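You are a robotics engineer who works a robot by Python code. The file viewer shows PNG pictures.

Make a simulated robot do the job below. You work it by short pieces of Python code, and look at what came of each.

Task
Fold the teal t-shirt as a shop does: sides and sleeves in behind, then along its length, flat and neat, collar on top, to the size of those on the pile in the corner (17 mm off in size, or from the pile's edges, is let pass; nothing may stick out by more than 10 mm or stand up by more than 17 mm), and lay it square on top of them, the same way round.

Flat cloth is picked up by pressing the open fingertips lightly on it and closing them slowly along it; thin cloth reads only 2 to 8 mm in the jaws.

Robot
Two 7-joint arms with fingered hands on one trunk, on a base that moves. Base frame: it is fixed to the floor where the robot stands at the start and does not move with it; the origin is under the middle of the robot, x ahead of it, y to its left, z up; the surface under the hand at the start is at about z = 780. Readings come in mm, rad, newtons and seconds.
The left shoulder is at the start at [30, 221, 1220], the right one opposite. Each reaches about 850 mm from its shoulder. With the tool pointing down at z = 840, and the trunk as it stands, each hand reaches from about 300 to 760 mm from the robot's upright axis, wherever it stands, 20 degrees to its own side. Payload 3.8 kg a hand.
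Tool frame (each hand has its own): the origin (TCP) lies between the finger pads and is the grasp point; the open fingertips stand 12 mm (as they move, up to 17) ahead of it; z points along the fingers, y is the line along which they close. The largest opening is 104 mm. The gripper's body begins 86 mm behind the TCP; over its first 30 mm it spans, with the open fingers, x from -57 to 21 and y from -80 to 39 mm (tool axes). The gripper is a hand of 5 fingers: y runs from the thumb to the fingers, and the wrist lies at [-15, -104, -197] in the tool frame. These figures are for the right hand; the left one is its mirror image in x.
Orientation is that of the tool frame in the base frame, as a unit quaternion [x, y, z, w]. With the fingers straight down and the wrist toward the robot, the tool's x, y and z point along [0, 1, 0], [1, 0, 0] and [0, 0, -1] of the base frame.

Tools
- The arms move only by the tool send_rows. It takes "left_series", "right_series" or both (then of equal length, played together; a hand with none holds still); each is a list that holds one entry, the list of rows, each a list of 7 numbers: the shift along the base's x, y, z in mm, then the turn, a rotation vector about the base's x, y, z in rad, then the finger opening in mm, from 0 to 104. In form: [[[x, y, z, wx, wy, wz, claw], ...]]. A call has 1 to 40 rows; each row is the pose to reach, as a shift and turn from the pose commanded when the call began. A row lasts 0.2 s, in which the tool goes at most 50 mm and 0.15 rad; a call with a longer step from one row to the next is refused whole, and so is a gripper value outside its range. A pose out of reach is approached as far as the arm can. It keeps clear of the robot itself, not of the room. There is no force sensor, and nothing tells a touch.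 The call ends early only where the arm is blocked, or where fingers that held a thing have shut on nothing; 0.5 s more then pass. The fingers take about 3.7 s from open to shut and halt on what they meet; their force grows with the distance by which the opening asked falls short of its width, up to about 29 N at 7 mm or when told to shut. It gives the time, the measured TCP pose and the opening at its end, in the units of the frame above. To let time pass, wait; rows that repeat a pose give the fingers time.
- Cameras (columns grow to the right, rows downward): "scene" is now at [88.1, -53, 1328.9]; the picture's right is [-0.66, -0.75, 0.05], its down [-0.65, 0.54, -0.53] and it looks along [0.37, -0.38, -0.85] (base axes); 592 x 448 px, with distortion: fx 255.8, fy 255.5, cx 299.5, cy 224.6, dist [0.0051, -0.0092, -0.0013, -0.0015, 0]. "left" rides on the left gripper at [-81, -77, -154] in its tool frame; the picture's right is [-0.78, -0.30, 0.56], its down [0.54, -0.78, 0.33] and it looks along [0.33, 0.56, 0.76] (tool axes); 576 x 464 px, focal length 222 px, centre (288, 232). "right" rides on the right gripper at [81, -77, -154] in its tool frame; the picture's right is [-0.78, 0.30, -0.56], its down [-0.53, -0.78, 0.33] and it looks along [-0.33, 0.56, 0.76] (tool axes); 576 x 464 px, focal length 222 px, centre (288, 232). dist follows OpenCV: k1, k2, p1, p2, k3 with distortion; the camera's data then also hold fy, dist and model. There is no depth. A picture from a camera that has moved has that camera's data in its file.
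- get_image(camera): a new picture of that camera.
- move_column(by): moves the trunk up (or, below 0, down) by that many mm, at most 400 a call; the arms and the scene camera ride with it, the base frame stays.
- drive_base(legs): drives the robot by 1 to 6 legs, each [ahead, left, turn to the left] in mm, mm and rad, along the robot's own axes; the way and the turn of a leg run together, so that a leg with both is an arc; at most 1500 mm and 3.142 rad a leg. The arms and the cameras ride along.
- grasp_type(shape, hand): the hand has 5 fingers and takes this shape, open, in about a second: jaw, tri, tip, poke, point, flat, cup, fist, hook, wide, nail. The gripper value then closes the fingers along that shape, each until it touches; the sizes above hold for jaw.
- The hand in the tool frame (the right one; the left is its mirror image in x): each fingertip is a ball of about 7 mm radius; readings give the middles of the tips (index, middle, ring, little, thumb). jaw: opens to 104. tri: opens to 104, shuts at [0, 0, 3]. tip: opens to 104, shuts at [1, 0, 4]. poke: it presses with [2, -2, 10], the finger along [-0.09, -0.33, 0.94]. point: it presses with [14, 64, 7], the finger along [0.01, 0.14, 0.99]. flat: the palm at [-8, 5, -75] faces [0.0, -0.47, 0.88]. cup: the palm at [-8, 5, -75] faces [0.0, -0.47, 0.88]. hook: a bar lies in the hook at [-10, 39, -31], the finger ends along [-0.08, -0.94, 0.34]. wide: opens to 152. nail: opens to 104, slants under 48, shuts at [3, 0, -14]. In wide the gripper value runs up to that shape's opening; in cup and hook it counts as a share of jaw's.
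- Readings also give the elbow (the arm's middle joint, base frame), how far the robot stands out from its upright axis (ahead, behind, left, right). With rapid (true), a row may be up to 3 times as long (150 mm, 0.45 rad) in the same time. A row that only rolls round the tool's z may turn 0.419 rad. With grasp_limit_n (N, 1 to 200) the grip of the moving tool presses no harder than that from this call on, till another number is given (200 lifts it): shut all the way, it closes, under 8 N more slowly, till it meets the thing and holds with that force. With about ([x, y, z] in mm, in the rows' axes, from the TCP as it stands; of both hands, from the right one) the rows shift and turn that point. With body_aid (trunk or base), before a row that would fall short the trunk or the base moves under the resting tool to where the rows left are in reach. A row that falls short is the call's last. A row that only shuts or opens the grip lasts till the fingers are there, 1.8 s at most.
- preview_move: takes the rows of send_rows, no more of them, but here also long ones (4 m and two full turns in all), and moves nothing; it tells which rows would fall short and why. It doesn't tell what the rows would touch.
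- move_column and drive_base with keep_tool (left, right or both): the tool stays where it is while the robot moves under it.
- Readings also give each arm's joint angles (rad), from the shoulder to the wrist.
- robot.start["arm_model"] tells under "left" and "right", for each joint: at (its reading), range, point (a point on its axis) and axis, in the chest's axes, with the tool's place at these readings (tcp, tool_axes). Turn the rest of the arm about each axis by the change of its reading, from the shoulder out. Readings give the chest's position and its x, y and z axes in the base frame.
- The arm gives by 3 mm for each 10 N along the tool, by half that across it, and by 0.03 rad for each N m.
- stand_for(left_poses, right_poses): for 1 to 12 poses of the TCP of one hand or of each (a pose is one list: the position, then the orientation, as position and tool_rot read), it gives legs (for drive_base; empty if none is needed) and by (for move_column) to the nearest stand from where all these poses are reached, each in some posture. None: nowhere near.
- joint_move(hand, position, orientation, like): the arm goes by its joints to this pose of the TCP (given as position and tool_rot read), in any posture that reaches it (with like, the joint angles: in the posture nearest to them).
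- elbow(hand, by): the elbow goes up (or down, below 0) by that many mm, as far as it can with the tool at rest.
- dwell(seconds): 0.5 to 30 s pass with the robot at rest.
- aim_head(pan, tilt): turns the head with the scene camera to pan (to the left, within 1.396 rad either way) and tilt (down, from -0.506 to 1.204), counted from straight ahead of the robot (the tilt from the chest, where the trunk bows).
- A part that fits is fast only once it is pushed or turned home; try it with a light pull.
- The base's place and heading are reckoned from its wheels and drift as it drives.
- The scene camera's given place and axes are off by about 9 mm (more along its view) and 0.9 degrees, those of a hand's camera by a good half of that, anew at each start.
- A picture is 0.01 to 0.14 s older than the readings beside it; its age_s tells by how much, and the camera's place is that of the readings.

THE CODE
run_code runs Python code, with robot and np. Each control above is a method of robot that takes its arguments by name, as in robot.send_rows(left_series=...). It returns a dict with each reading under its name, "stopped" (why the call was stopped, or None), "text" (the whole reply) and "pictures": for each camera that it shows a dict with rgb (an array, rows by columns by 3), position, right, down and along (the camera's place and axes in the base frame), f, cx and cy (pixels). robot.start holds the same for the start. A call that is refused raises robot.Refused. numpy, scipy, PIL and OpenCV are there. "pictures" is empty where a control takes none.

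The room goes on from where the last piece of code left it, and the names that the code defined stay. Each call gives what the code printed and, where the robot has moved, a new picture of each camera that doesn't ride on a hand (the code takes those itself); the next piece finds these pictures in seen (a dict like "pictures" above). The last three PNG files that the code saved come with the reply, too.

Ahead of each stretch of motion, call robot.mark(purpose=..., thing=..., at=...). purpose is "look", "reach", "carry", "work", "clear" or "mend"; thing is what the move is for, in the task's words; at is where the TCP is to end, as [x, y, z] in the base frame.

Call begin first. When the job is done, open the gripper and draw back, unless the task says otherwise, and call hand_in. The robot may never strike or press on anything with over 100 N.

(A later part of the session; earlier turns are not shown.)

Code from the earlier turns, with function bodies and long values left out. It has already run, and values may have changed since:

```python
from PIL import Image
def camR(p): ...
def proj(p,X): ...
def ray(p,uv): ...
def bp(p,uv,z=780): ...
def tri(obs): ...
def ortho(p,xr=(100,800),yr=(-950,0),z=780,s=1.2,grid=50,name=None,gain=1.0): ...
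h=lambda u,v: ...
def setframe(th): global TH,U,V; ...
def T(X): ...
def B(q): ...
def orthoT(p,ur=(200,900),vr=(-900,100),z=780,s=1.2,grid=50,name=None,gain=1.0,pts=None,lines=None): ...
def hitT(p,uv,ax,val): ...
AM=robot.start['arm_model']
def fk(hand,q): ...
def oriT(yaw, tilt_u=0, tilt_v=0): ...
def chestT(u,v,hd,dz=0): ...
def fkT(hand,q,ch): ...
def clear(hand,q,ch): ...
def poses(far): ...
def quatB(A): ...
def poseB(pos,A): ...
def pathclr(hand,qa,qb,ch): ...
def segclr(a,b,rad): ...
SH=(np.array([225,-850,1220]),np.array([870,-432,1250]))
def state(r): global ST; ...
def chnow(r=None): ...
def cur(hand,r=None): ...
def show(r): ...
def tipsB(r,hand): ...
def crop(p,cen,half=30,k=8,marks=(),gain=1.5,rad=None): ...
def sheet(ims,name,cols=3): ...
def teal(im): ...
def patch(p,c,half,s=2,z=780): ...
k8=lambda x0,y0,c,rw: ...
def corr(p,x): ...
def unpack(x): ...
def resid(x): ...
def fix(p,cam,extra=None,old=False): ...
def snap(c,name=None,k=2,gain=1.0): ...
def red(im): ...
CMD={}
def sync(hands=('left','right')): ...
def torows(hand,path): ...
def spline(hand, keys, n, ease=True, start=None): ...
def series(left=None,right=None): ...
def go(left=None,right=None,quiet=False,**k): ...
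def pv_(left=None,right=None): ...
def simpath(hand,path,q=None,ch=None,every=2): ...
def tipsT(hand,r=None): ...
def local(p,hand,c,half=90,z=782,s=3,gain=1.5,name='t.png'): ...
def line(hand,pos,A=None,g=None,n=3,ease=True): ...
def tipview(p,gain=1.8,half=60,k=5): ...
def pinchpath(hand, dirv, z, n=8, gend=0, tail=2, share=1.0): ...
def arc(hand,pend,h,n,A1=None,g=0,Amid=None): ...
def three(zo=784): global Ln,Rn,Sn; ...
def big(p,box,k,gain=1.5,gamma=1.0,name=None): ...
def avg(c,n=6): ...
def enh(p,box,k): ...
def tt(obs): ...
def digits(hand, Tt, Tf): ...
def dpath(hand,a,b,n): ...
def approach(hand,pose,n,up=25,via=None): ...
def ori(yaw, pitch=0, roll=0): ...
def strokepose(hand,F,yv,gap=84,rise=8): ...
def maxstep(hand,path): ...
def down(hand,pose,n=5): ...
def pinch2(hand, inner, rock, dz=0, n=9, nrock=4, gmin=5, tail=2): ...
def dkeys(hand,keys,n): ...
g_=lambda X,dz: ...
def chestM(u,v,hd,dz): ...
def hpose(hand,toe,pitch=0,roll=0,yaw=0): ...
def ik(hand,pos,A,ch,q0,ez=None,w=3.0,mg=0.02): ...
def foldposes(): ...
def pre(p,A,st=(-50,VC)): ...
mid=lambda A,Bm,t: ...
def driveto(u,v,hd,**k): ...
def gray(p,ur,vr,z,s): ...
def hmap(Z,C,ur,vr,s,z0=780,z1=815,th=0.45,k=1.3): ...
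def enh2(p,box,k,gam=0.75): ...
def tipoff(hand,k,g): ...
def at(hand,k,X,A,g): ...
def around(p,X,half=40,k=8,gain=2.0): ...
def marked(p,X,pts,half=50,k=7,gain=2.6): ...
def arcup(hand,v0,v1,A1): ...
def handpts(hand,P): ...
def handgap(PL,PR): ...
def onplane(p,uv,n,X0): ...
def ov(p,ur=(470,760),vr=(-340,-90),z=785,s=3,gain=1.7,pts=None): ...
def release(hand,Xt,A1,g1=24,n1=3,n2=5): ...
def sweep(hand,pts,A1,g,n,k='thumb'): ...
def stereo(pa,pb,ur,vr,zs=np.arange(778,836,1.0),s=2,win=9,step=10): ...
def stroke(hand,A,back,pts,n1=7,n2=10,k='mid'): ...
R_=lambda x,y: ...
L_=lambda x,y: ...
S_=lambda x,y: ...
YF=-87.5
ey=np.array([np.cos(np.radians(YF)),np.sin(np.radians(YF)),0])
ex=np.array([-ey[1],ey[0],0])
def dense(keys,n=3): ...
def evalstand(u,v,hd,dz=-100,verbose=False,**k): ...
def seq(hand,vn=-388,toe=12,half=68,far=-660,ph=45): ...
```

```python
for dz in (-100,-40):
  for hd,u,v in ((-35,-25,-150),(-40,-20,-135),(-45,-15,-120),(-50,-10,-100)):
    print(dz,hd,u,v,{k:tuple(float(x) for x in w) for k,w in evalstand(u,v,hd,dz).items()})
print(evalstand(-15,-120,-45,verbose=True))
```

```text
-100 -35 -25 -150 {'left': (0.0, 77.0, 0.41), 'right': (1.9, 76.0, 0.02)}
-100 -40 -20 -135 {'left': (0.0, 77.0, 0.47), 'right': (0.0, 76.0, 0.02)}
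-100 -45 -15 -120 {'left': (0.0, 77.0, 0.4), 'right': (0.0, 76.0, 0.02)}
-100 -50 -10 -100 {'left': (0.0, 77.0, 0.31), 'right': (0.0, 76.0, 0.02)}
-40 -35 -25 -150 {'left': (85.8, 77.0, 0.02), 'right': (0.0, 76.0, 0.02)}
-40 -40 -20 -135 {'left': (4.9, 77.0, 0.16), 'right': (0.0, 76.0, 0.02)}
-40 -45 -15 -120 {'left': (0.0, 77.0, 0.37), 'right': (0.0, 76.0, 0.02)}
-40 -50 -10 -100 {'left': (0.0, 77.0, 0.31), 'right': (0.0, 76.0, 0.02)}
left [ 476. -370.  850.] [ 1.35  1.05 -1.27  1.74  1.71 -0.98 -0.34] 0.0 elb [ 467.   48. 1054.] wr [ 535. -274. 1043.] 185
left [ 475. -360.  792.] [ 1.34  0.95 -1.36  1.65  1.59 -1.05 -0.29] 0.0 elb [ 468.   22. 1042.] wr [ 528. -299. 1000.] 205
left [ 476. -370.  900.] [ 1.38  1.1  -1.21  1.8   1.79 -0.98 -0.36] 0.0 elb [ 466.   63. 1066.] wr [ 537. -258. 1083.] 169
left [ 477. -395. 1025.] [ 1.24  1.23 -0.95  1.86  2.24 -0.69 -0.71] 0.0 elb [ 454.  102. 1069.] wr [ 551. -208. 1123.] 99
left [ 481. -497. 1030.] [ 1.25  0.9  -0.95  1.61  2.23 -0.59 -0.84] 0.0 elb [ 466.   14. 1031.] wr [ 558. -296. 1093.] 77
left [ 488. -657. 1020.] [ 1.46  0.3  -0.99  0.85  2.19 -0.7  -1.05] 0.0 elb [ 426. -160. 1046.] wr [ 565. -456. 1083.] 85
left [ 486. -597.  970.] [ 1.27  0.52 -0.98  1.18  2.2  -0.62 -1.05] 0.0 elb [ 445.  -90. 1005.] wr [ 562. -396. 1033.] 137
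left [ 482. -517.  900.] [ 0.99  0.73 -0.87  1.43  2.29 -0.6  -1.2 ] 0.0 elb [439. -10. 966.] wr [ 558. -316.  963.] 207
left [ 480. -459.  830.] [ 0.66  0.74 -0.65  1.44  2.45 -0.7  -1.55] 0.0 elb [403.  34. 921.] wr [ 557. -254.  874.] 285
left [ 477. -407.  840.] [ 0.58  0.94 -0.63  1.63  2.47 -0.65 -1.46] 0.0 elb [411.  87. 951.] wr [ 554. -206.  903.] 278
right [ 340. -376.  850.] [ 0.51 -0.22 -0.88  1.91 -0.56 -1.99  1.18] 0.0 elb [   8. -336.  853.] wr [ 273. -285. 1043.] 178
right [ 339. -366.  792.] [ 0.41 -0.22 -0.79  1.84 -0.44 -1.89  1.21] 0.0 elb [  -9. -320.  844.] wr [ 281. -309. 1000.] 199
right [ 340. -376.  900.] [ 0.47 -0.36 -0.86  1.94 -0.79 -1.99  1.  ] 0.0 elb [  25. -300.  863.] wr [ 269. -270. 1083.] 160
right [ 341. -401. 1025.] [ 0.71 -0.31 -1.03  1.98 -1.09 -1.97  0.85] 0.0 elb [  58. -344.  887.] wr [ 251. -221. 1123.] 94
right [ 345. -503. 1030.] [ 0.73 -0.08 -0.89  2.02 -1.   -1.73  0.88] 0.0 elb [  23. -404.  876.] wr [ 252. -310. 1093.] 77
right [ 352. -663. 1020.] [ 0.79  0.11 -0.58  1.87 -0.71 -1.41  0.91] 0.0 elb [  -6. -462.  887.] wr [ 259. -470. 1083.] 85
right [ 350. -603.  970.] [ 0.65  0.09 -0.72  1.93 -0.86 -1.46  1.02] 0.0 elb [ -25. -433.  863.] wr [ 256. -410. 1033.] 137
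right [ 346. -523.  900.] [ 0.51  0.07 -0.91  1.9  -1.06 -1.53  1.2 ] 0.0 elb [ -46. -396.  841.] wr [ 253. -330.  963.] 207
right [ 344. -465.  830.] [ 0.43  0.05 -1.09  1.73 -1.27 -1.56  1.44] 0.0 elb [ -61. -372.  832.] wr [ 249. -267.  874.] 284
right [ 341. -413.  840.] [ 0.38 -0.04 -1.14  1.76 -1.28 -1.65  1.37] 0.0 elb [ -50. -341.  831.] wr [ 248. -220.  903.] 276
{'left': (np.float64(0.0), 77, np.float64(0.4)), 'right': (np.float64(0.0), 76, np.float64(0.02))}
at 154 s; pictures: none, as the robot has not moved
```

```python
def seq(hand,vn=-388,toe=(8,20),half=68,far=-660,ph=45,rl=(8,10),rh=(8,22),Y0=YF):
    s=1 if hand=='left' else -1; i=0 if s>0 else 1
    def P(v,z,p,r,Y=YF):
        e=np.array([-np.sin(np.radians(Y)),np.cos(np.radians(Y)),0])
        return (np.array([415+(v+540)*ey[0]/ey[1],v,z])+s*half*e,hpose(hand,toe[i],p,r,Y),0)
    return [P(vn+15,835,0,rl[i],Y0),P(vn+25,792,-10,rl[i],Y0),P(vn+15,900,5,rh[i],Y0),P(vn-10,1025,35,rh[i],(Y0+YF)/2),P(-500,1030,ph,rh[i]),P(far,1020,ph,rh[i]),P(-600,970,ph,rh[i]),P(-520,900,ph,rh[i]*.7),P(-462,830,50,rl[i]),P(-410,840,45,rl[i])]
for dz in (-100,-40):
  for hd,u,v in ((-40,-20,-135),(-48,-12,-110)):
    print(dz,hd,u,v,{k:tuple(float(x) for x in w) for k,w in evalstand(u,v,hd,dz).items()})
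print(evalstand(-12,-110,-48,-100,verbose=True))
c0=np.array([620,-211,0.]); c1=np.array([421,-281,0.])
for y0 in (-80,-92):
    path=[(c0+(c1-c0)*t+[0,0,791],ori(y0+100*t,0,-4),104) for t in np.linspace(0,1,8)]
    pre=spline('left',[(1,)+path[0]],4)
    simpath('left',pre+path,every=2)
```

```text
-100 -40 -20 -135 {'left': (0.0, 77.0, 0.53), 'right': (0.0, 79.0, 0.02)}
-100 -48 -12 -110 {'left': (0.0, 77.0, 0.41), 'right': (0.0, 79.0, 0.09)}
-40 -40 -20 -135 {'left': (0.0, 77.0, 0.46), 'right': (0.0, 79.0, 0.16)}
-40 -48 -12 -110 {'left': (0.0, 77.0, 0.39), 'right': (0.0, 79.0, 0.28)}
left [ 476. -370.  835.] [ 1.32  1.12 -1.29  1.8   1.64 -0.9  -0.23] 0.0 elb [ 475.   54. 1056.] wr [ 528. -270. 1028.] 199
left [ 475. -360.  792.] [ 1.33  1.02 -1.36  1.71  1.55 -1.01 -0.17] 0.0 elb [ 477.   28. 1046.] wr [ 524. -295. 1000.] 207
left [ 476. -370.  900.] [ 1.37  1.19 -1.22  1.87  1.73 -0.92 -0.23] 0.0 elb [ 473.   71. 1073.] wr [ 529. -254. 1083.] 172
left [ 477. -395. 1025.] [ 1.26  1.34 -1.    1.96  2.2  -0.56 -0.6 ] 0.0 elb [ 459.  114. 1084.] wr [ 538. -204. 1123.] 100
left [ 481. -497. 1030.] [ 1.26  1.01 -1.    1.71  2.16 -0.45 -0.72] 0.0 elb [ 476.   27. 1043.] wr [ 543. -292. 1093.] 77
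left [ 488. -657. 1020.] [ 1.44  0.42 -1.04  1.02  2.12 -0.55 -0.9 ] 0.0 elb [ 444. -143. 1041.] wr [ 550. -452. 1083.] 85
left [ 486. -597.  970.] [ 1.25  0.63 -1.02  1.31  2.14 -0.47 -0.92] 0.0 elb [ 459.  -76. 1007.] wr [ 548. -392. 1033.] 137
left [ 482. -517.  900.] [ 0.94  0.84 -0.89  1.57  2.21 -0.39 -1.1 ] 0.0 elb [450.   8. 971.] wr [ 536. -310.  964.] 207
left [ 480. -459.  830.] [ 0.54  0.78 -0.56  1.54  2.43 -0.58 -1.53] 0.0 elb [404.  47. 916.] wr [ 542. -249.  874.] 285
left [ 477. -407.  840.] [ 0.43  0.99 -0.52  1.73  2.45 -0.53 -1.44] 0.0 elb [414.  99. 951.] wr [ 539. -202.  903.] 279
right [ 340. -376.  835.] [ 0.68  0.   -1.01  1.94 -0.18 -1.92  1.33] 0.0 elb [ -13. -402.  865.] wr [ 255. -298. 1027.] 183
right [ 339. -366.  792.] [ 0.62 -0.01 -0.94  1.86 -0.07 -1.85  1.33] 0.0 elb [ -21. -388.  856.] wr [ 267. -320.  999.] 196
right [ 340. -376.  900.] [ 0.68  0.04 -0.98  2.14 -0.21 -1.87  1.36] 0.0 elb [ -21. -409.  864.] wr [ 213. -299. 1067.] 151
right [ 341. -401. 1025.] [ 0.96  0.07 -1.13  2.24 -0.49 -1.92  1.24] 0.0 elb [  13. -459.  913.] wr [ 188. -262. 1110.] 91
right [ 345. -503. 1030.] [ 0.95  0.35 -1.03  2.23 -0.45 -1.6   1.28] 0.0 elb [ -53. -510.  921.] wr [ 188. -353. 1082.] 81
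right [ 352. -663. 1020.] [ 0.97  0.58 -0.82  1.97 -0.21 -1.16  1.31] 0.0 elb [-108. -545.  948.] wr [ 195. -513. 1072.] 91
right [ 350. -603.  970.] [ 0.85  0.54 -0.92  2.06 -0.41 -1.24  1.4 ] 0.0 elb [-113. -522.  918.] wr [ 192. -453. 1022.] 141
right [ 346. -523.  900.] [ 0.75  0.39 -1.13  2.03 -0.7  -1.46  1.44] 0.0 elb [ -91. -481.  883.] wr [ 206. -359.  958.] 209
right [ 344. -465.  830.] [ 0.66  0.25 -1.33  1.83 -0.99 -1.57  1.56] 0.0 elb [ -75. -439.  860.] wr [ 217. -286.  873.] 284
right [ 341. -413.  840.] [ 0.63  0.15 -1.35  1.88 -0.98 -1.67  1.47] 0.0 elb [ -59. -413.  851.] wr [ 216. -238.  902.] 275
{'left': (np.float64(0.0), 77, np.float64(0.41)), 'right': (np.float64(0.0), 79, np.float64(0.09))}
1 [ 1.41  0.67 -1.28  1.31  1.77 -1.1  -0.73] 0.0 elbow [ 274.  166. 1038.] wrist [ 561.    4. 1028.] clr 394
3 [ 1.46  0.1  -1.28  0.55  1.81 -1.17 -1.11] 0.0 elbow [ 323.    6. 1036.] wrist [ 630. -103.  987.] clr 351
5 [ 1.4   0.35 -1.36  1.08  1.62 -0.95 -0.55] 0.0 elbow [ 309.   77. 1021.] wrist [ 575. -114.  987.] clr 342
7 [ 1.32  0.5  -1.39  1.6   0.95 -0.94  0.53] 0.0 elbow [ 288.  119. 1005.] wrist [ 469. -155.  987.] clr 310
9 [ 1.22  0.42 -1.39  1.84  0.5  -1.36  1.27] 0.0 elbow [282.  98. 976.] wrist [ 379. -217.  987.] clr 265
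11 [ 1.12  0.2  -1.41  1.85  0.32 -1.85  1.76] 0.0 elbow [279.  35. 946.] wrist [ 313. -290.  987.] clr 221
1 [ 1.41  0.63 -1.27  1.24  1.82 -1.17 -0.86] 0.0 elbow [ 280.  156. 1038.] wrist [ 572.    4. 1028.] clr 394
3 [ 1.51 -0.09 -1.26  0.19  1.86 -1.33 -1.45] 8.0 elbow [ 323.  -47. 1055.] wrist [ 640. -106.  989.] clr 348
5 [ 1.52 -0.18 -1.26  0.05  1.86 -1.26 -1.29] 24.7 elbow [ 318.  -73. 1058.] wrist [ 634. -119.  981.] clr 324
7 [ 1.51 -0.27 -1.42  0.05  1.82 -1.07 -0.72] 90.3 elbow [ 307. -100. 1053.] wrist [ 618. -175.  975.] clr 302
9 [ 1.23  0.47 -1.39  1.84  0.6  -1.21  1.05] 0.0 elbow [279. 113. 982.] wrist [ 390. -197.  987.] clr 279
11 [ 1.14  0.28 -1.42  1.92  0.35 -1.71  1.6 ] 0.0 elbow [278.  58. 951.] wrist [ 314. -267.  987.] clr 234
at 154 s; pictures: none, as the robot has not moved
```

```python
AP=hpose('right',0,8,5); PP=at('right','mid',(690,-292,838),AP,0)
r=spline('right',[(0.5,(702,-225,850),mid(CMD['right'][1],AP,.5),0),(1,PP[0],AP,0)],5)
print(maxstep('right',r))
robot.mark(purpose='work',thing='pat the hem corner of the teal t-shirt flat',at=[float(x) for x in B(PP[0]-[0,0,48])])
res=go(None,r)
Ra=avg('right',6);La=avg('left',6)
uv=proj(Ra,B(np.array([680,-260,790.]))); crop(Ra,(int(uv[0]),int(uv[1])),100,6,gain=2.2).save('a.png')
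```

```text
(np.float64(33.3), 0.061)
t 155.2 stopped None base [-96.5, -194.5, -0.346] chest [-72.7, -203.8, 1119.9]
  left [511.    1.9 875.5] y [ 0.47 -0.88  0.  ] z [-0.08 -0.04 -1.  ] open 97.0 elbow [ 193.  250. 1064.] q [ 1.38  1.08 -1.22  1.65  1.84 -1.11 -0.62]
  right [ 682.  -290.2  841.8] y [ 0.99 -0.    0.14] z [ 0.14  0.09 -0.99] open 0.0 elbow [ 279. -497.  951.] q [ 1.08  0.27 -0.76  1.3   0.35 -1.16  0.69]
    right err [-0.3 -0.4  0.7] [ 0.2 -0.2 -0.1] tips [5.9, 6.4, 3.8] [-10.7, 2.1, 3.9] [-0.1, -4.0, 2.3] open 0.0
at 156 s; pictures: scene, a.png
```

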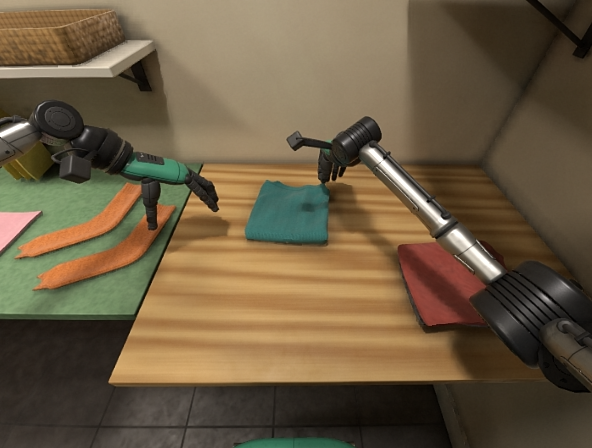

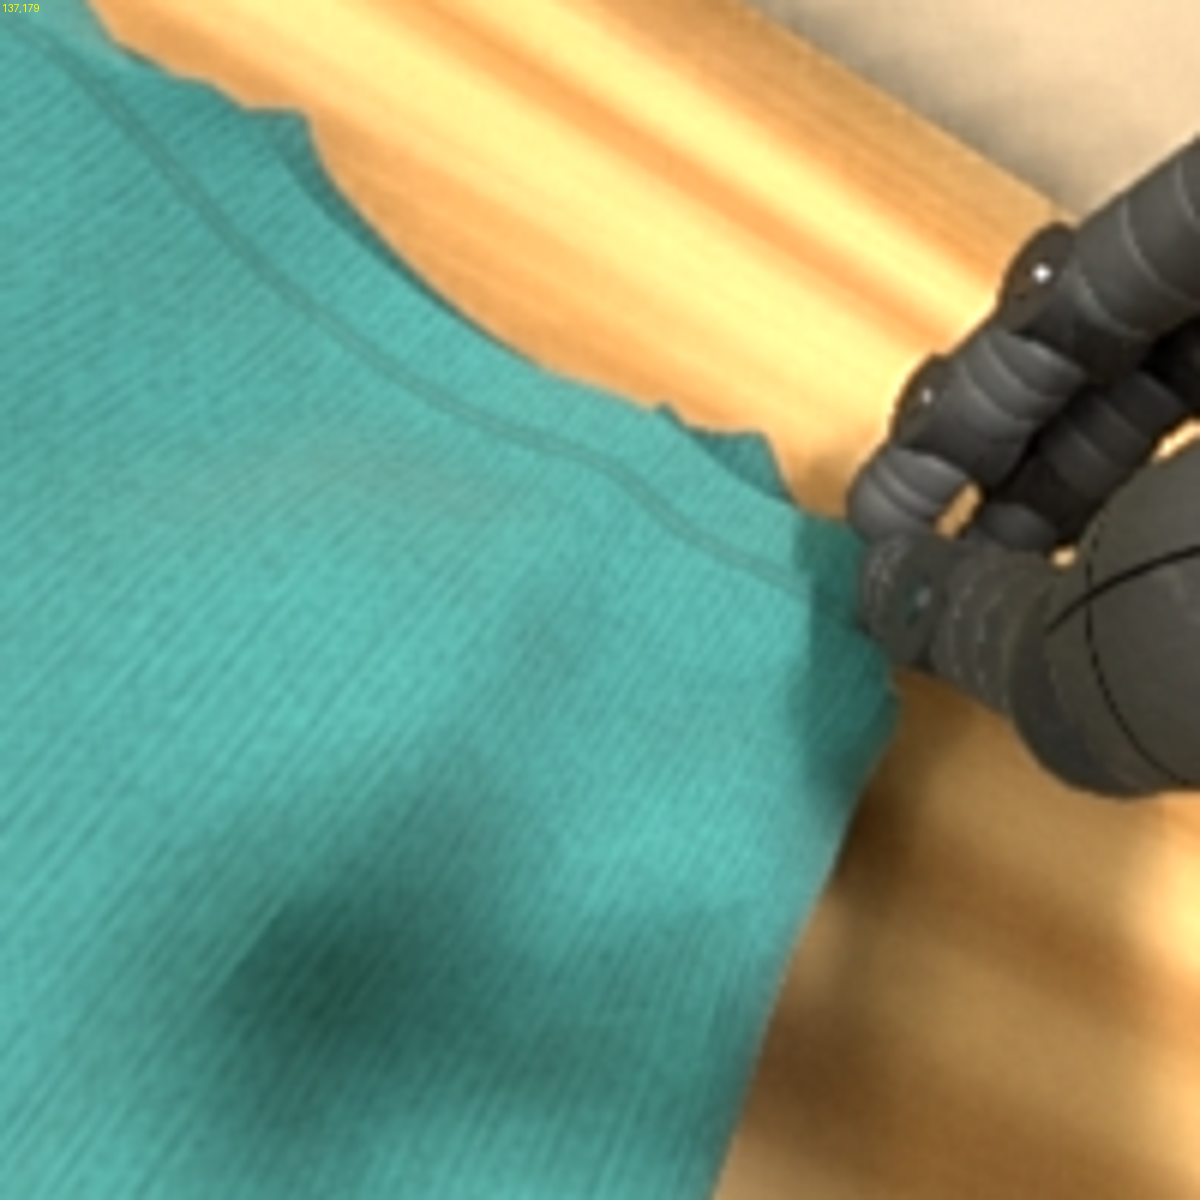

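```python
PD=at('right','mid',(689,-293,787.5),AP,0)
r=spline('right',[(0.7,PD[0]+[0,0,10],AP,0),(1,PD[0],AP,0)],5,ease=False); r+=[r[-1]]
AWR=hpose('right',-15,5,8)
r+=spline('right',[(0.25,PD[0]+[-4,-6,55],AP,0),(0.6,(570,-430,875),mid(AP,AWR,.5),0),(1,(420,-520,880),AWR,0)],13,start=r[-1])
AT0=hpose('left',75,0,3); PT0=np.array([610,-210,832.])
l=[CMD['left']]*8+spline('left',[(0.6,(585,-150,862),mid(CMD['left'][1],AT0,.7),104),(1,PT0,AT0,104)],11)
gaps=[round(handgap(a,b)) for a,b in zip(l,r)]; print(gaps,maxstep('left',l),maxstep('right',r))
o=pv_(l,r); simpath('right',r,every=4); simpath('left',l,every=3)
if min(gaps)>25 and 'every row is in reach' in o['text']:
    res=go(l[:6],r[:6])
    robot.mark(purpose='reach',thing='folded teal t-shirt, to turn it',at=[float(x) for x in B(np.array([610,-210,791.]))])
    res=go(l[6:],r[6:])
    Ra=avg('right',4);La=avg('left',4);Sa=avg('scene',4)
    sheet([ov(La,z=795,ur=(480,780),pts=list(tipsT('left'))),ov(Ra,z=795,ur=(480,780))],'a.png',2)
    crop(Sa,(295,215),55,9,gain=1.6).save('c.png')
```

```text
[144, 142, 140, 139, 139, 139, 140, 144, 131, 115, 116, 140, 174, 199, 225, 245, 259, 273, 284] (np.float64(30.2), 0.03) (np.float64(59.5), 0.037)
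every row is in reach
left fingertips at the last pose, as now bent (base frame): [[489.0, -463.0, 830.0], [506.0, -464.0, 828.0], [523.0, -467.0, 832.0], [539.0, -466.0, 850.0], [506.0, -347.0, 831.0]]
right fingertips at the last pose, as now bent (base frame): [[226.0, -631.0, 878.0], [212.0, -642.0, 875.0], [204.0, -657.0, 876.0], [196.0, -671.0, 887.0], [213.0, -630.0, 878.0]]
3 [ 1.03  0.26 -0.78  1.24  0.32 -1.06  0.7 ] 0.0 elbow [ 271. -493.  939.] wrist [ 551. -323.  975.] clr 136
7 [ 1.05  0.28 -0.77  1.28  0.34 -1.12  0.69] 0.0 elbow [ 274. -496.  944.] wrist [ 550. -324.  998.] clr 135
11 [ 0.94  0.52 -0.65  1.66  0.43 -1.32  0.74] 0.0 elbow [ 239. -566.  938.] wrist [ 497. -392. 1047.] clr 126
15 [ 0.41  1.01 -0.23  2.21  0.64 -1.34  0.91] 0.0 elbow [ 106. -681.  963.] wrist [ 363. -501. 1061.] clr 79
2 [ 1.38  1.08 -1.22  1.65  1.83 -1.11 -0.62] 0.0 elbow [ 194.  250. 1064.] wrist [ 491.  109. 1070.] clr 426
5 [ 1.38  1.08 -1.22  1.65  1.83 -1.11 -0.62] 0.0 elbow [ 194.  250. 1064.] wrist [ 491.  109. 1070.] clr 426
8 [ 1.4   1.02 -1.23  1.62  1.81 -1.11 -0.6 ] 0.0 elbow [ 207.  240. 1061.] wrist [ 501.   92. 1070.] clr 426
11 [ 1.45  0.76 -1.27  1.43  1.75 -1.12 -0.6 ] 0.0 elbow [ 263.  186. 1053.] wrist [ 544.   16. 1066.] clr 380
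14 [ 1.48  0.49 -1.29  1.17  1.74 -1.13 -0.69] 0.0 elbow [ 303.  118. 1049.] wrist [ 583.  -54. 1055.] clr 334
17 [ 1.48  0.31 -1.3   0.95  1.74 -1.12 -0.79] 0.0 elbow [ 318.   67. 1044.] wrist [ 604.  -96. 1034.] clr 322
t 160.8 stopped None base [-96.5, -194.6, -0.346] chest [-73.2, -203.4, 1120.0]
  left [510.7   1.8 875.5] y [ 0.47 -0.88  0.  ] z [-0.08 -0.04 -1.  ] open 97.0 elbow [ 193.  250. 1064.] q [ 1.38  1.08 -1.22  1.65  1.84 -1.11 -0.62]
  right [ 680.7 -290.4  794.9] y [0.99 0.   0.14] z [ 0.14  0.09 -0.99] open 0.0 elbow [ 269. -493.  936.] q [ 1.02  0.26 -0.78  1.24  0.3  -1.06  0.7 ]
    left err [-1.3 -0.2  0.5] [-0.2  0.1  0. ] tips [-5.7, 57.9, 3.1] [11.3, 57.8, 3.9] [-0.5, -59.2, 1.2] open 97.0
    right err [-0.7  0.4  4.3] [ 0.1 -0.3  0. ] tips [5.9, 6.4, 3.8] [-10.5, 0.2, 2.9] [-0.4, -1.0, 2.3] open 0.0
Traceback (most recent call last):
  File "code113", line 12, in <module>
    res=go(l[6:],r[6:])
  File "code18", line 31, in go
    r=robot.send_rows(**series(left,right),**k); state(r)
Refused: row 6 steps farther than a row can; nothing moved
at 161 s; pictures: scene
```

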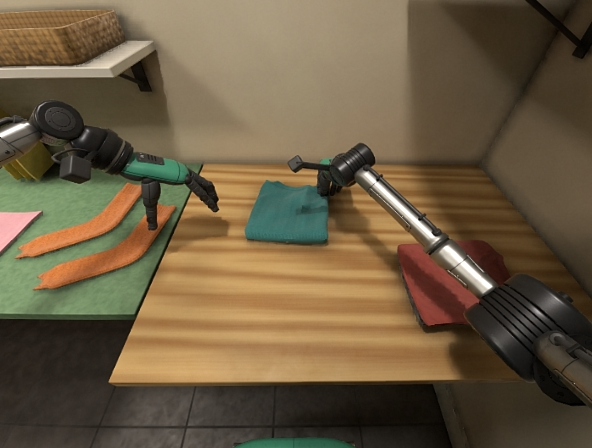

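```python
r=spline('right',[(0.2,PD[0]+[-4,-6,55],AP,0),(0.6,(575,-410,872),mid(AP,AWR,.5),0),(1,(450,-490,875),AWR,0)],14)
l=[CMD['left']]*2+spline('left',[(0.6,(585,-150,862),mid(CMD['left'][1],AT0,.7),104),(1,PT0,AT0,104)],12)
gaps=[round(handgap(a,b)) for a,b in zip(l,r)]; print(gaps,maxstep('left',l),maxstep('right',r))
if min(gaps)>25 and maxstep('right',r)[0]<50:
    res=go(l,r)
    Ra=avg('right',4);La=avg('left',4);Sa=avg('scene',4)
    sheet([ov(La,z=795,ur=(480,780),pts=list(tipsT('left'))),ov(Ra,z=795,ur=(480,780))],'a.png',2)
    crop(Sa,(295,215),55,9,gain=1.6).save('c.png')
```

```text
[141, 145, 135, 122, 119, 129, 147, 167, 185, 205, 213, 224, 234, 243] (np.float64(27.6), 0.028) (np.float64(43.4), 0.03)
t 166.2 stopped None base [-96.5, -194.5, -0.346] chest [-72.8, -203.6, 1121.1]
  left [ 608.9 -210.1  832.4] y [ 0.26 -0.97  0.  ] z [-0.05 -0.02 -1.  ] open 97.0 elbow [ 319.   59. 1043.] q [ 1.48  0.28 -1.3   0.91  1.75 -1.11 -0.82]
  right [ 449.3 -489.7  875.2] y [ 0.96 -0.26  0.09] z [ 0.12  0.11 -0.99] open 0.0 elbow [  71. -703.  992.] q [ 0.18  1.15 -0.08  2.36  0.65 -1.31  1.08]
    left err [-1.1 -0.1  0.4] [-0.3  0.2  0.1] tips [-5.7, 57.9, 3.1] [11.3, 57.8, 3.9] [-0.5, -59.2, 1.2] open 97.0
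    right err [-0.7  0.3  0.2] [-0.1  0.   0. ] tips [7.3, 8.7, 4.0] [-11.0, 1.5, 4.6] [-0.3, -3.2, 2.1] open 0.0
at 167 s; pictures: scene, a.png, c.png
```

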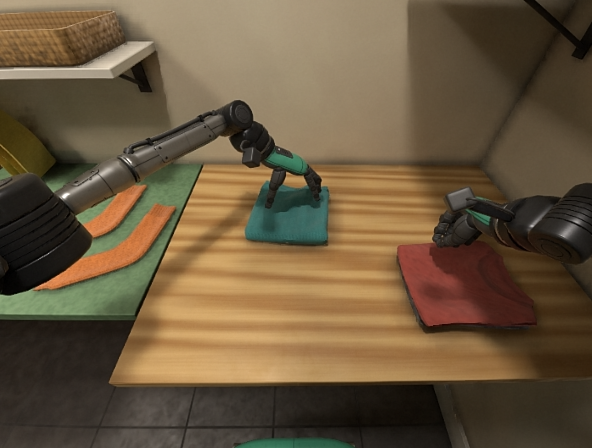

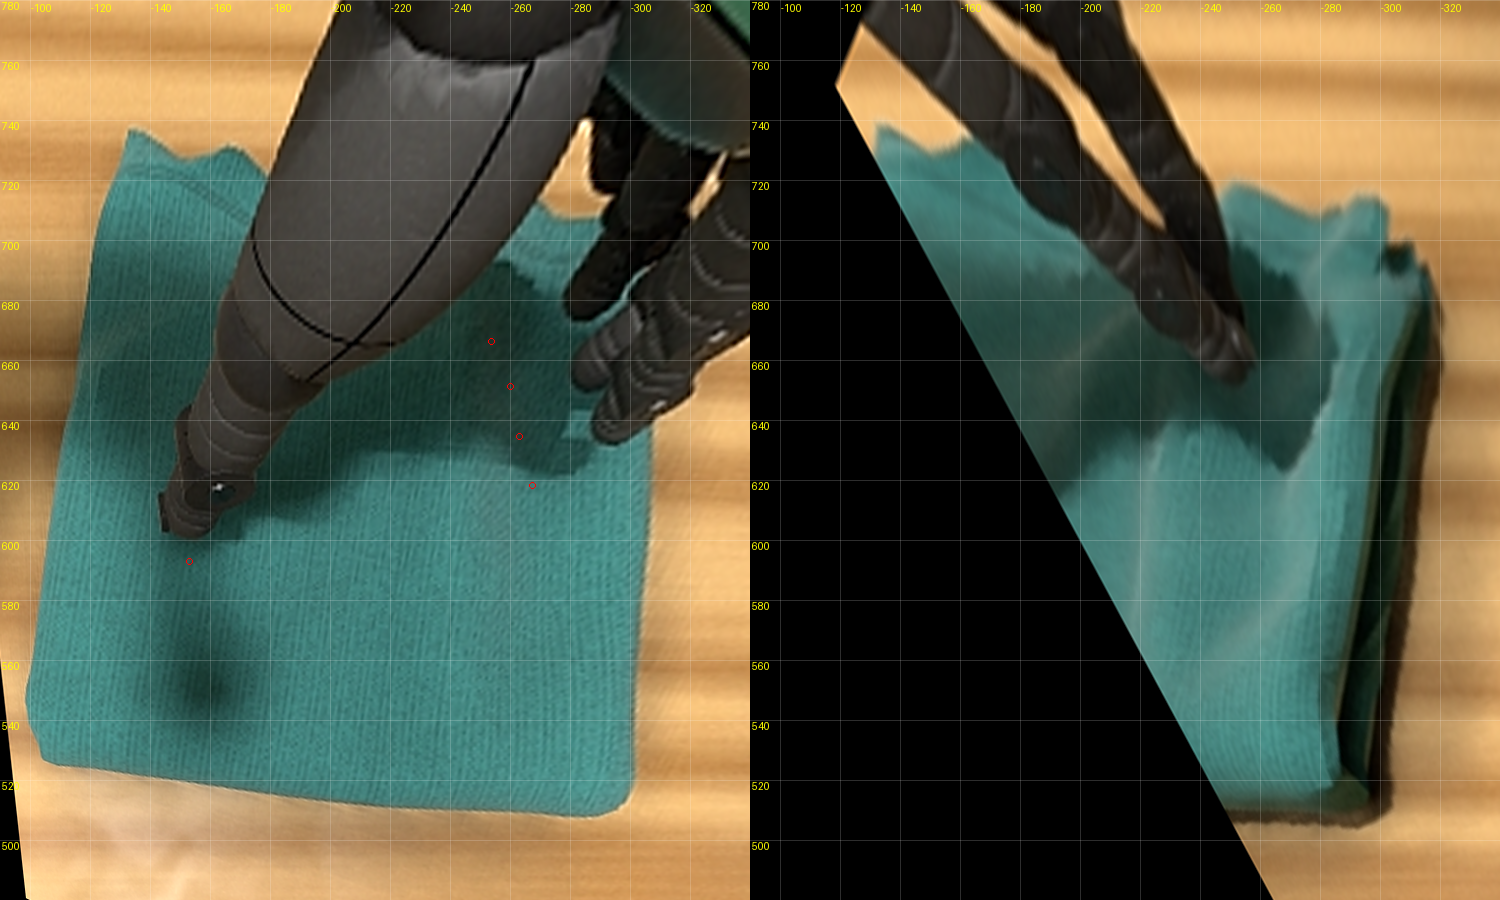

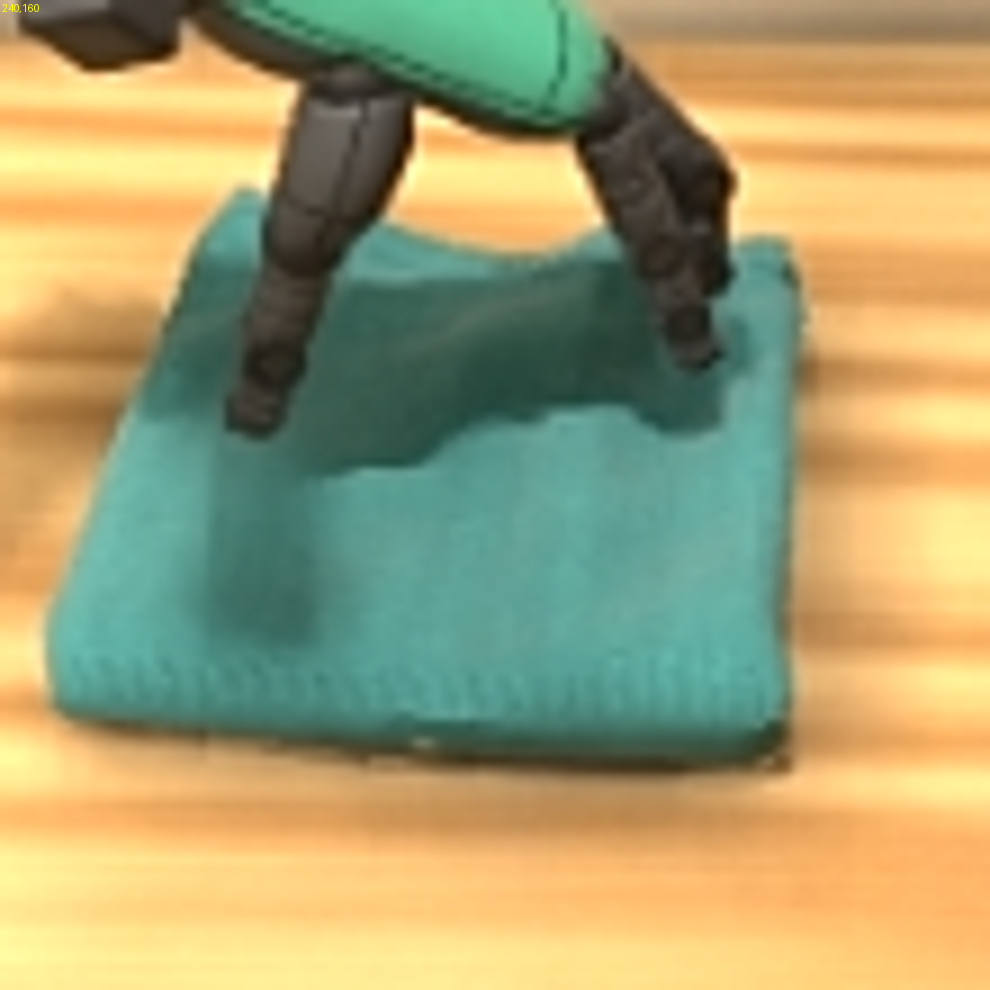

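```python
Ra=avg('right',6); Image.fromarray(np.clip(Ra['rgb']*1.5,0,255).astype(np.uint8)).resize((1440,1160),Image.BICUBIC).save('b.png')
AT0=hpose('left',75,1.5,3); PT0=np.array([610,-210,791.5])
l=spline('left',[(0.6,PT0+[0,0,13],AT0,104),(1,PT0,AT0,104)],5,ease=False)
res=go(l,None); print(tipsT('left').round(1))
La=avg('left',3); Sa=avg('scene',3)
crop(Sa,(295,215),55,9,gain=1.6).save('c.png')
```

```text
t 171.4 stopped None base [-96.5, -194.5, -0.346] chest [-73.7, -203.6, 1121.2]
  left [ 609.2 -210.3  794.8] y [ 0.26 -0.96  0.03] z [-0.04 -0.04 -1.  ] open 97.0 elbow [ 315.   53. 1024.] q [ 1.4   0.26 -1.29  0.86  1.74 -1.06 -0.89]
  right [ 448.5 -490.5  875.5] y [ 0.96 -0.26  0.09] z [ 0.12  0.11 -0.99] open 0.0 elbow [  71. -702.  992.] q [ 0.18  1.15 -0.09  2.36  0.65 -1.31  1.08]
    left err [-0.8 -0.3  3.3] [-0.   0.   0.2] tips [-5.7, 57.9, 3.1] [10.5, 59.4, 3.9] [0.3, -59.7, 2.0] open 97.0
[[ 618.7 -267.8  793.5]
 [ 634.7 -265.   791.9]
 [ 651.5 -260.4  794.5]
 [ 666.4 -253.7  812.7]
 [ 593.7 -152.7  791.2]]
at 172 s; pictures: scene, b.png, c.png
```

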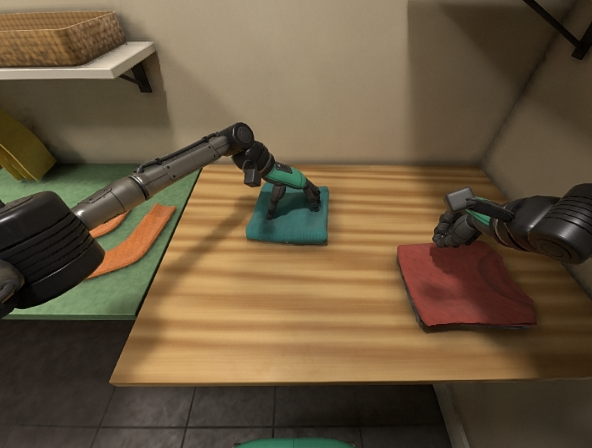

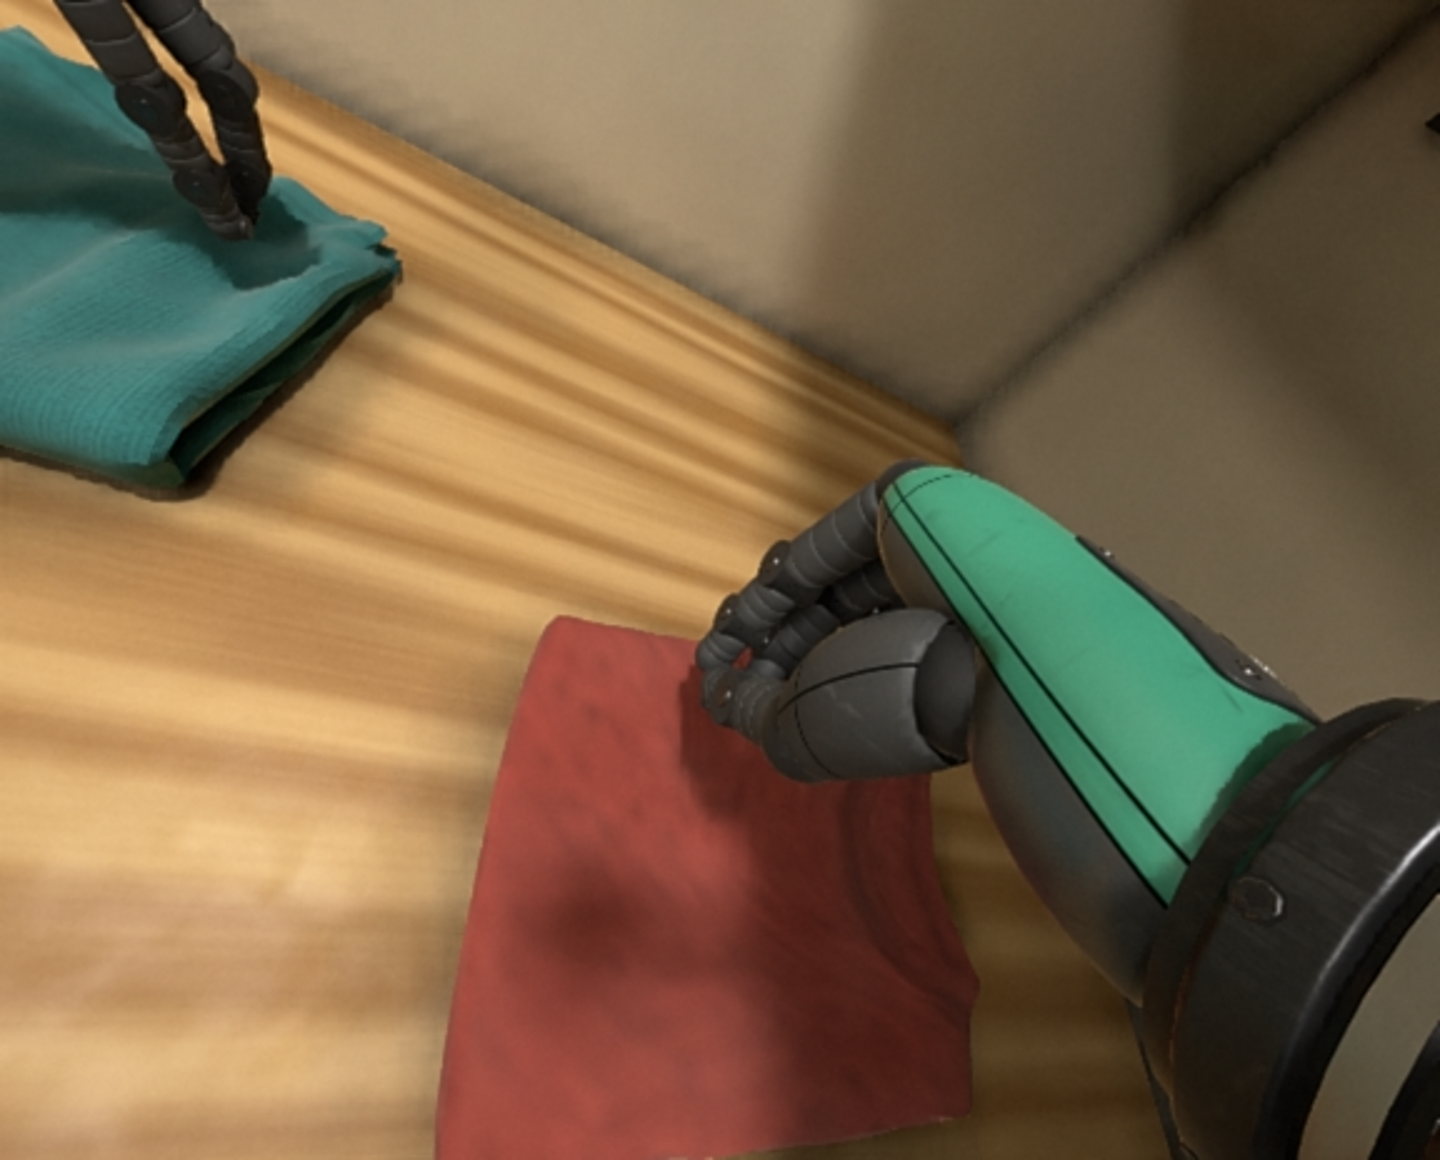

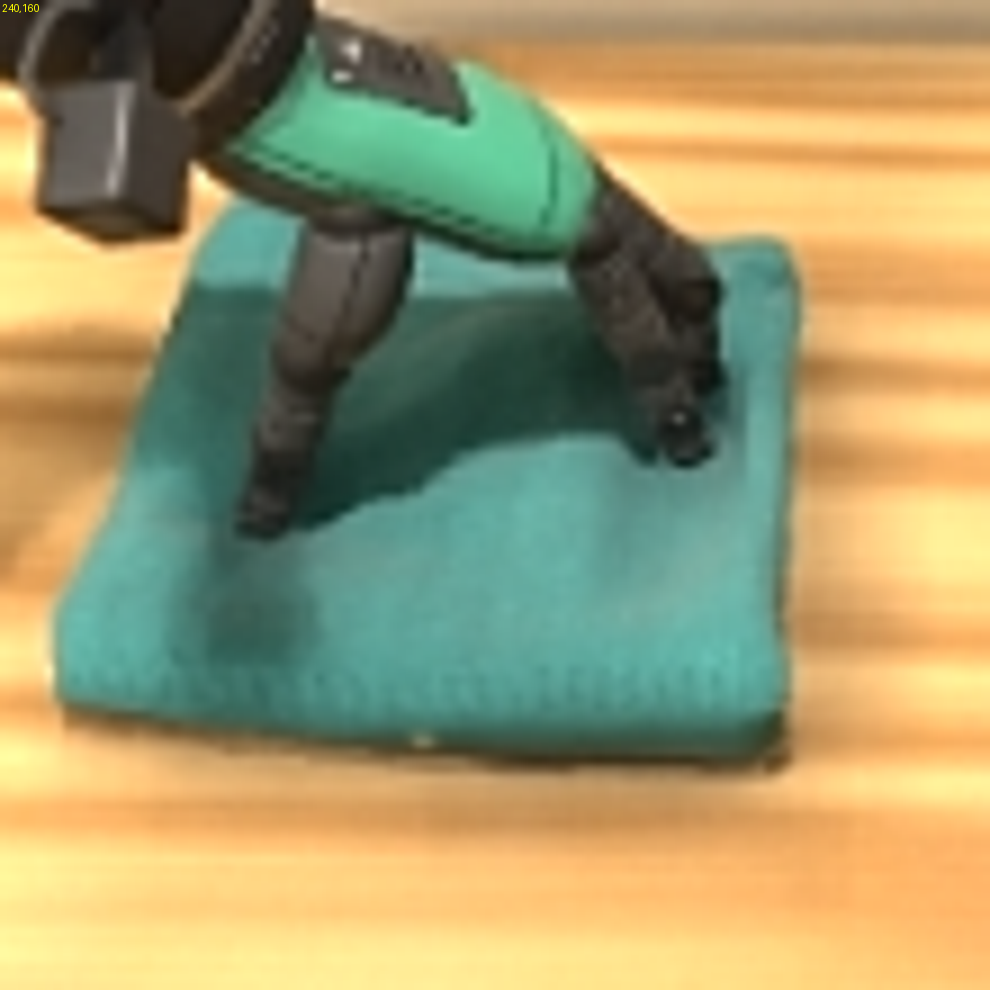

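```python
n=20; c1=np.array([404,-289,791.5]); l=[]
for i in range(1,n+1):
    t=i/n; s=0.5*t+0.5*(3*t*t-2*t**3)
    l.append((PT0+(c1-PT0)*s,hpose('left',75-99.5*s,1.5,3+2*s),104))
AUP=hpose('left',10,2,5)
l2=spline('left',[(0.4,c1+[0,2,38],l[-1][1],104),(1,np.array([440,-265,860.]),AUP,85)],8,start=l[-1])
print([round(handgap(a,CMD['right'])) for a in l+l2],maxstep('left',l+l2))
o=pv_(l+l2,None); simpath('left',l+l2,every=4);
```

```text
[245, 233, 220, 205, 188, 171, 154, 137, 121, 106, 91, 79, 68, 59, 51, 46, 42, 39, 37, 36, 27, 16, 6, 5, 13, 25, 37, 47] (np.float64(13.8), 0.155)
every row is in reach
left fingertips at the last pose, as now bent (base frame): [[369.0, -434.0, 861.0], [378.0, -420.0, 858.0], [387.0, -405.0, 861.0], [393.0, -389.0, 878.0], [270.0, -369.0, 858.0]]
3 [ 1.38  0.43 -1.39  1.25  1.51 -0.86 -0.33] 0.0 elbow [ 300.  101. 1020.] wrist [ 546. -114.  985.] clr 344
7 [ 1.34  0.52 -1.43  1.63  0.94 -0.89  0.55] 0.0 elbow [ 286.  126. 1011.] wrist [ 463. -151.  984.] clr 315
11 [ 1.24  0.46 -1.42  1.84  0.52 -1.27  1.22] 0.0 elbow [281. 108. 985.] wrist [ 381. -206.  984.] clr 275
15 [ 1.17  0.29 -1.44  1.89  0.35 -1.67  1.64] 0.0 elbow [282.  62. 960.] wrist [ 322. -264.  984.] clr 238
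19 [ 1.11  0.15 -1.44  1.85  0.28 -1.92  1.87] 0.0 elbow [276.  21. 943.] wrist [ 291. -305.  984.] clr 216
23 [ 1.2   0.19 -1.4   1.95  0.38 -1.94  1.79] 0.0 elbow [290.  33. 965.] wrist [ 291. -290. 1028.] clr 186
27 [ 1.28  0.45 -1.33  2.05  0.56 -1.52  1.31] 0.0 elbow [287. 107. 995.] wrist [ 336. -214. 1051.] clr 224
at 172 s; pictures: scene
```

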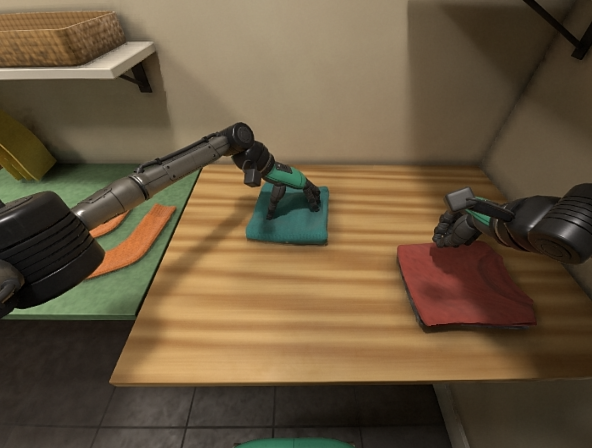

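```python
l2=spline('left',[(0.36,c1+[0,2,38],l[-1][1],104),(1,np.array([440,-262,860.]),AUP,85)],9,start=l[-1])
r=line('right',np.array([515,-500,880.]),hpose('right',-15,2,9),0,n=16); r+=[r[-1]]*(len(l+l2)-len(r))
gaps=[round(handgap(a,b)) for a,b in zip(l+l2,r)]; print(gaps,maxstep('left',l+l2),maxstep('right',r))
simpath('right',r[:16],every=8)
if min(gaps)>25 and maxstep('left',l+l2)[1]<0.149:
    robot.mark(purpose='work',thing='turn the folded teal t-shirt round beside the pile',at=[float(x) for x in B(c1)])
    res=go(l+l2,r)
    Ra=avg('right',4);La=avg('left',4);Sa=avg('scene',4)
    sheet([ov(p,z=795,ur=(270,560),vr=(-460,-140),s=2.4) for p in (La,Ra,Sa)],'a.png',2)
```

```text
[245, 232, 218, 203, 187, 171, 155, 141, 128, 117, 107, 101, 96, 92, 91, 89, 87, 86, 85, 84, 78, 71, 65, 67, 75, 82, 89, 95, 101] (np.float64(13.8), 0.13) (np.float64(5.1), 0.004)
7 [ 0.38  1.07 -0.21  2.22  0.68 -1.35  0.98] 0.0 elbow [  99. -690.  977.] wrist [ 359. -507. 1064.] clr 70
15 [ 0.54  0.98 -0.29  2.08  0.7  -1.37  0.9 ] 0.0 elbow [ 127. -675.  966.] wrist [ 396. -515. 1069.] clr 85
t 178.4 stopped None base [-96.5, -194.5, -0.346] chest [-72.7, -203.7, 1120.3]
  left [ 439.5 -261.8  860.7] y [ 0.98 -0.18  0.04] z [ 0.02 -0.09 -1.  ] open 86.1 elbow [ 293.  114. 1012.] q [ 1.35  0.48 -1.39  2.06  0.6  -1.48  1.36]
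  right [ 514.2 -499.9  880.3] y [ 0.97 -0.26  0.04] z [ 0.08  0.14 -0.99] open 0.0 elbow [ 127. -676.  966.] q [ 0.54  0.99 -0.29  2.09  0.7  -1.38  0.9 ]
    left err [-0.5  0.2  0.7] [-0.1 -0.1 -0.1] tips [-6.2, 49.6, 4.2] [10.9, 49.3, 3.6] [-0.5, -49.5, 3.1] open 86.1
    right err [-0.8  0.1  0.3] [-0.4 -0.1  0.2] tips [6.9, 7.1, 4.8] [-11.0, 1.5, 4.6] [-0.3, -3.2, 2.1] open 0.0
at 178 s; pictures: scene, a.png
```

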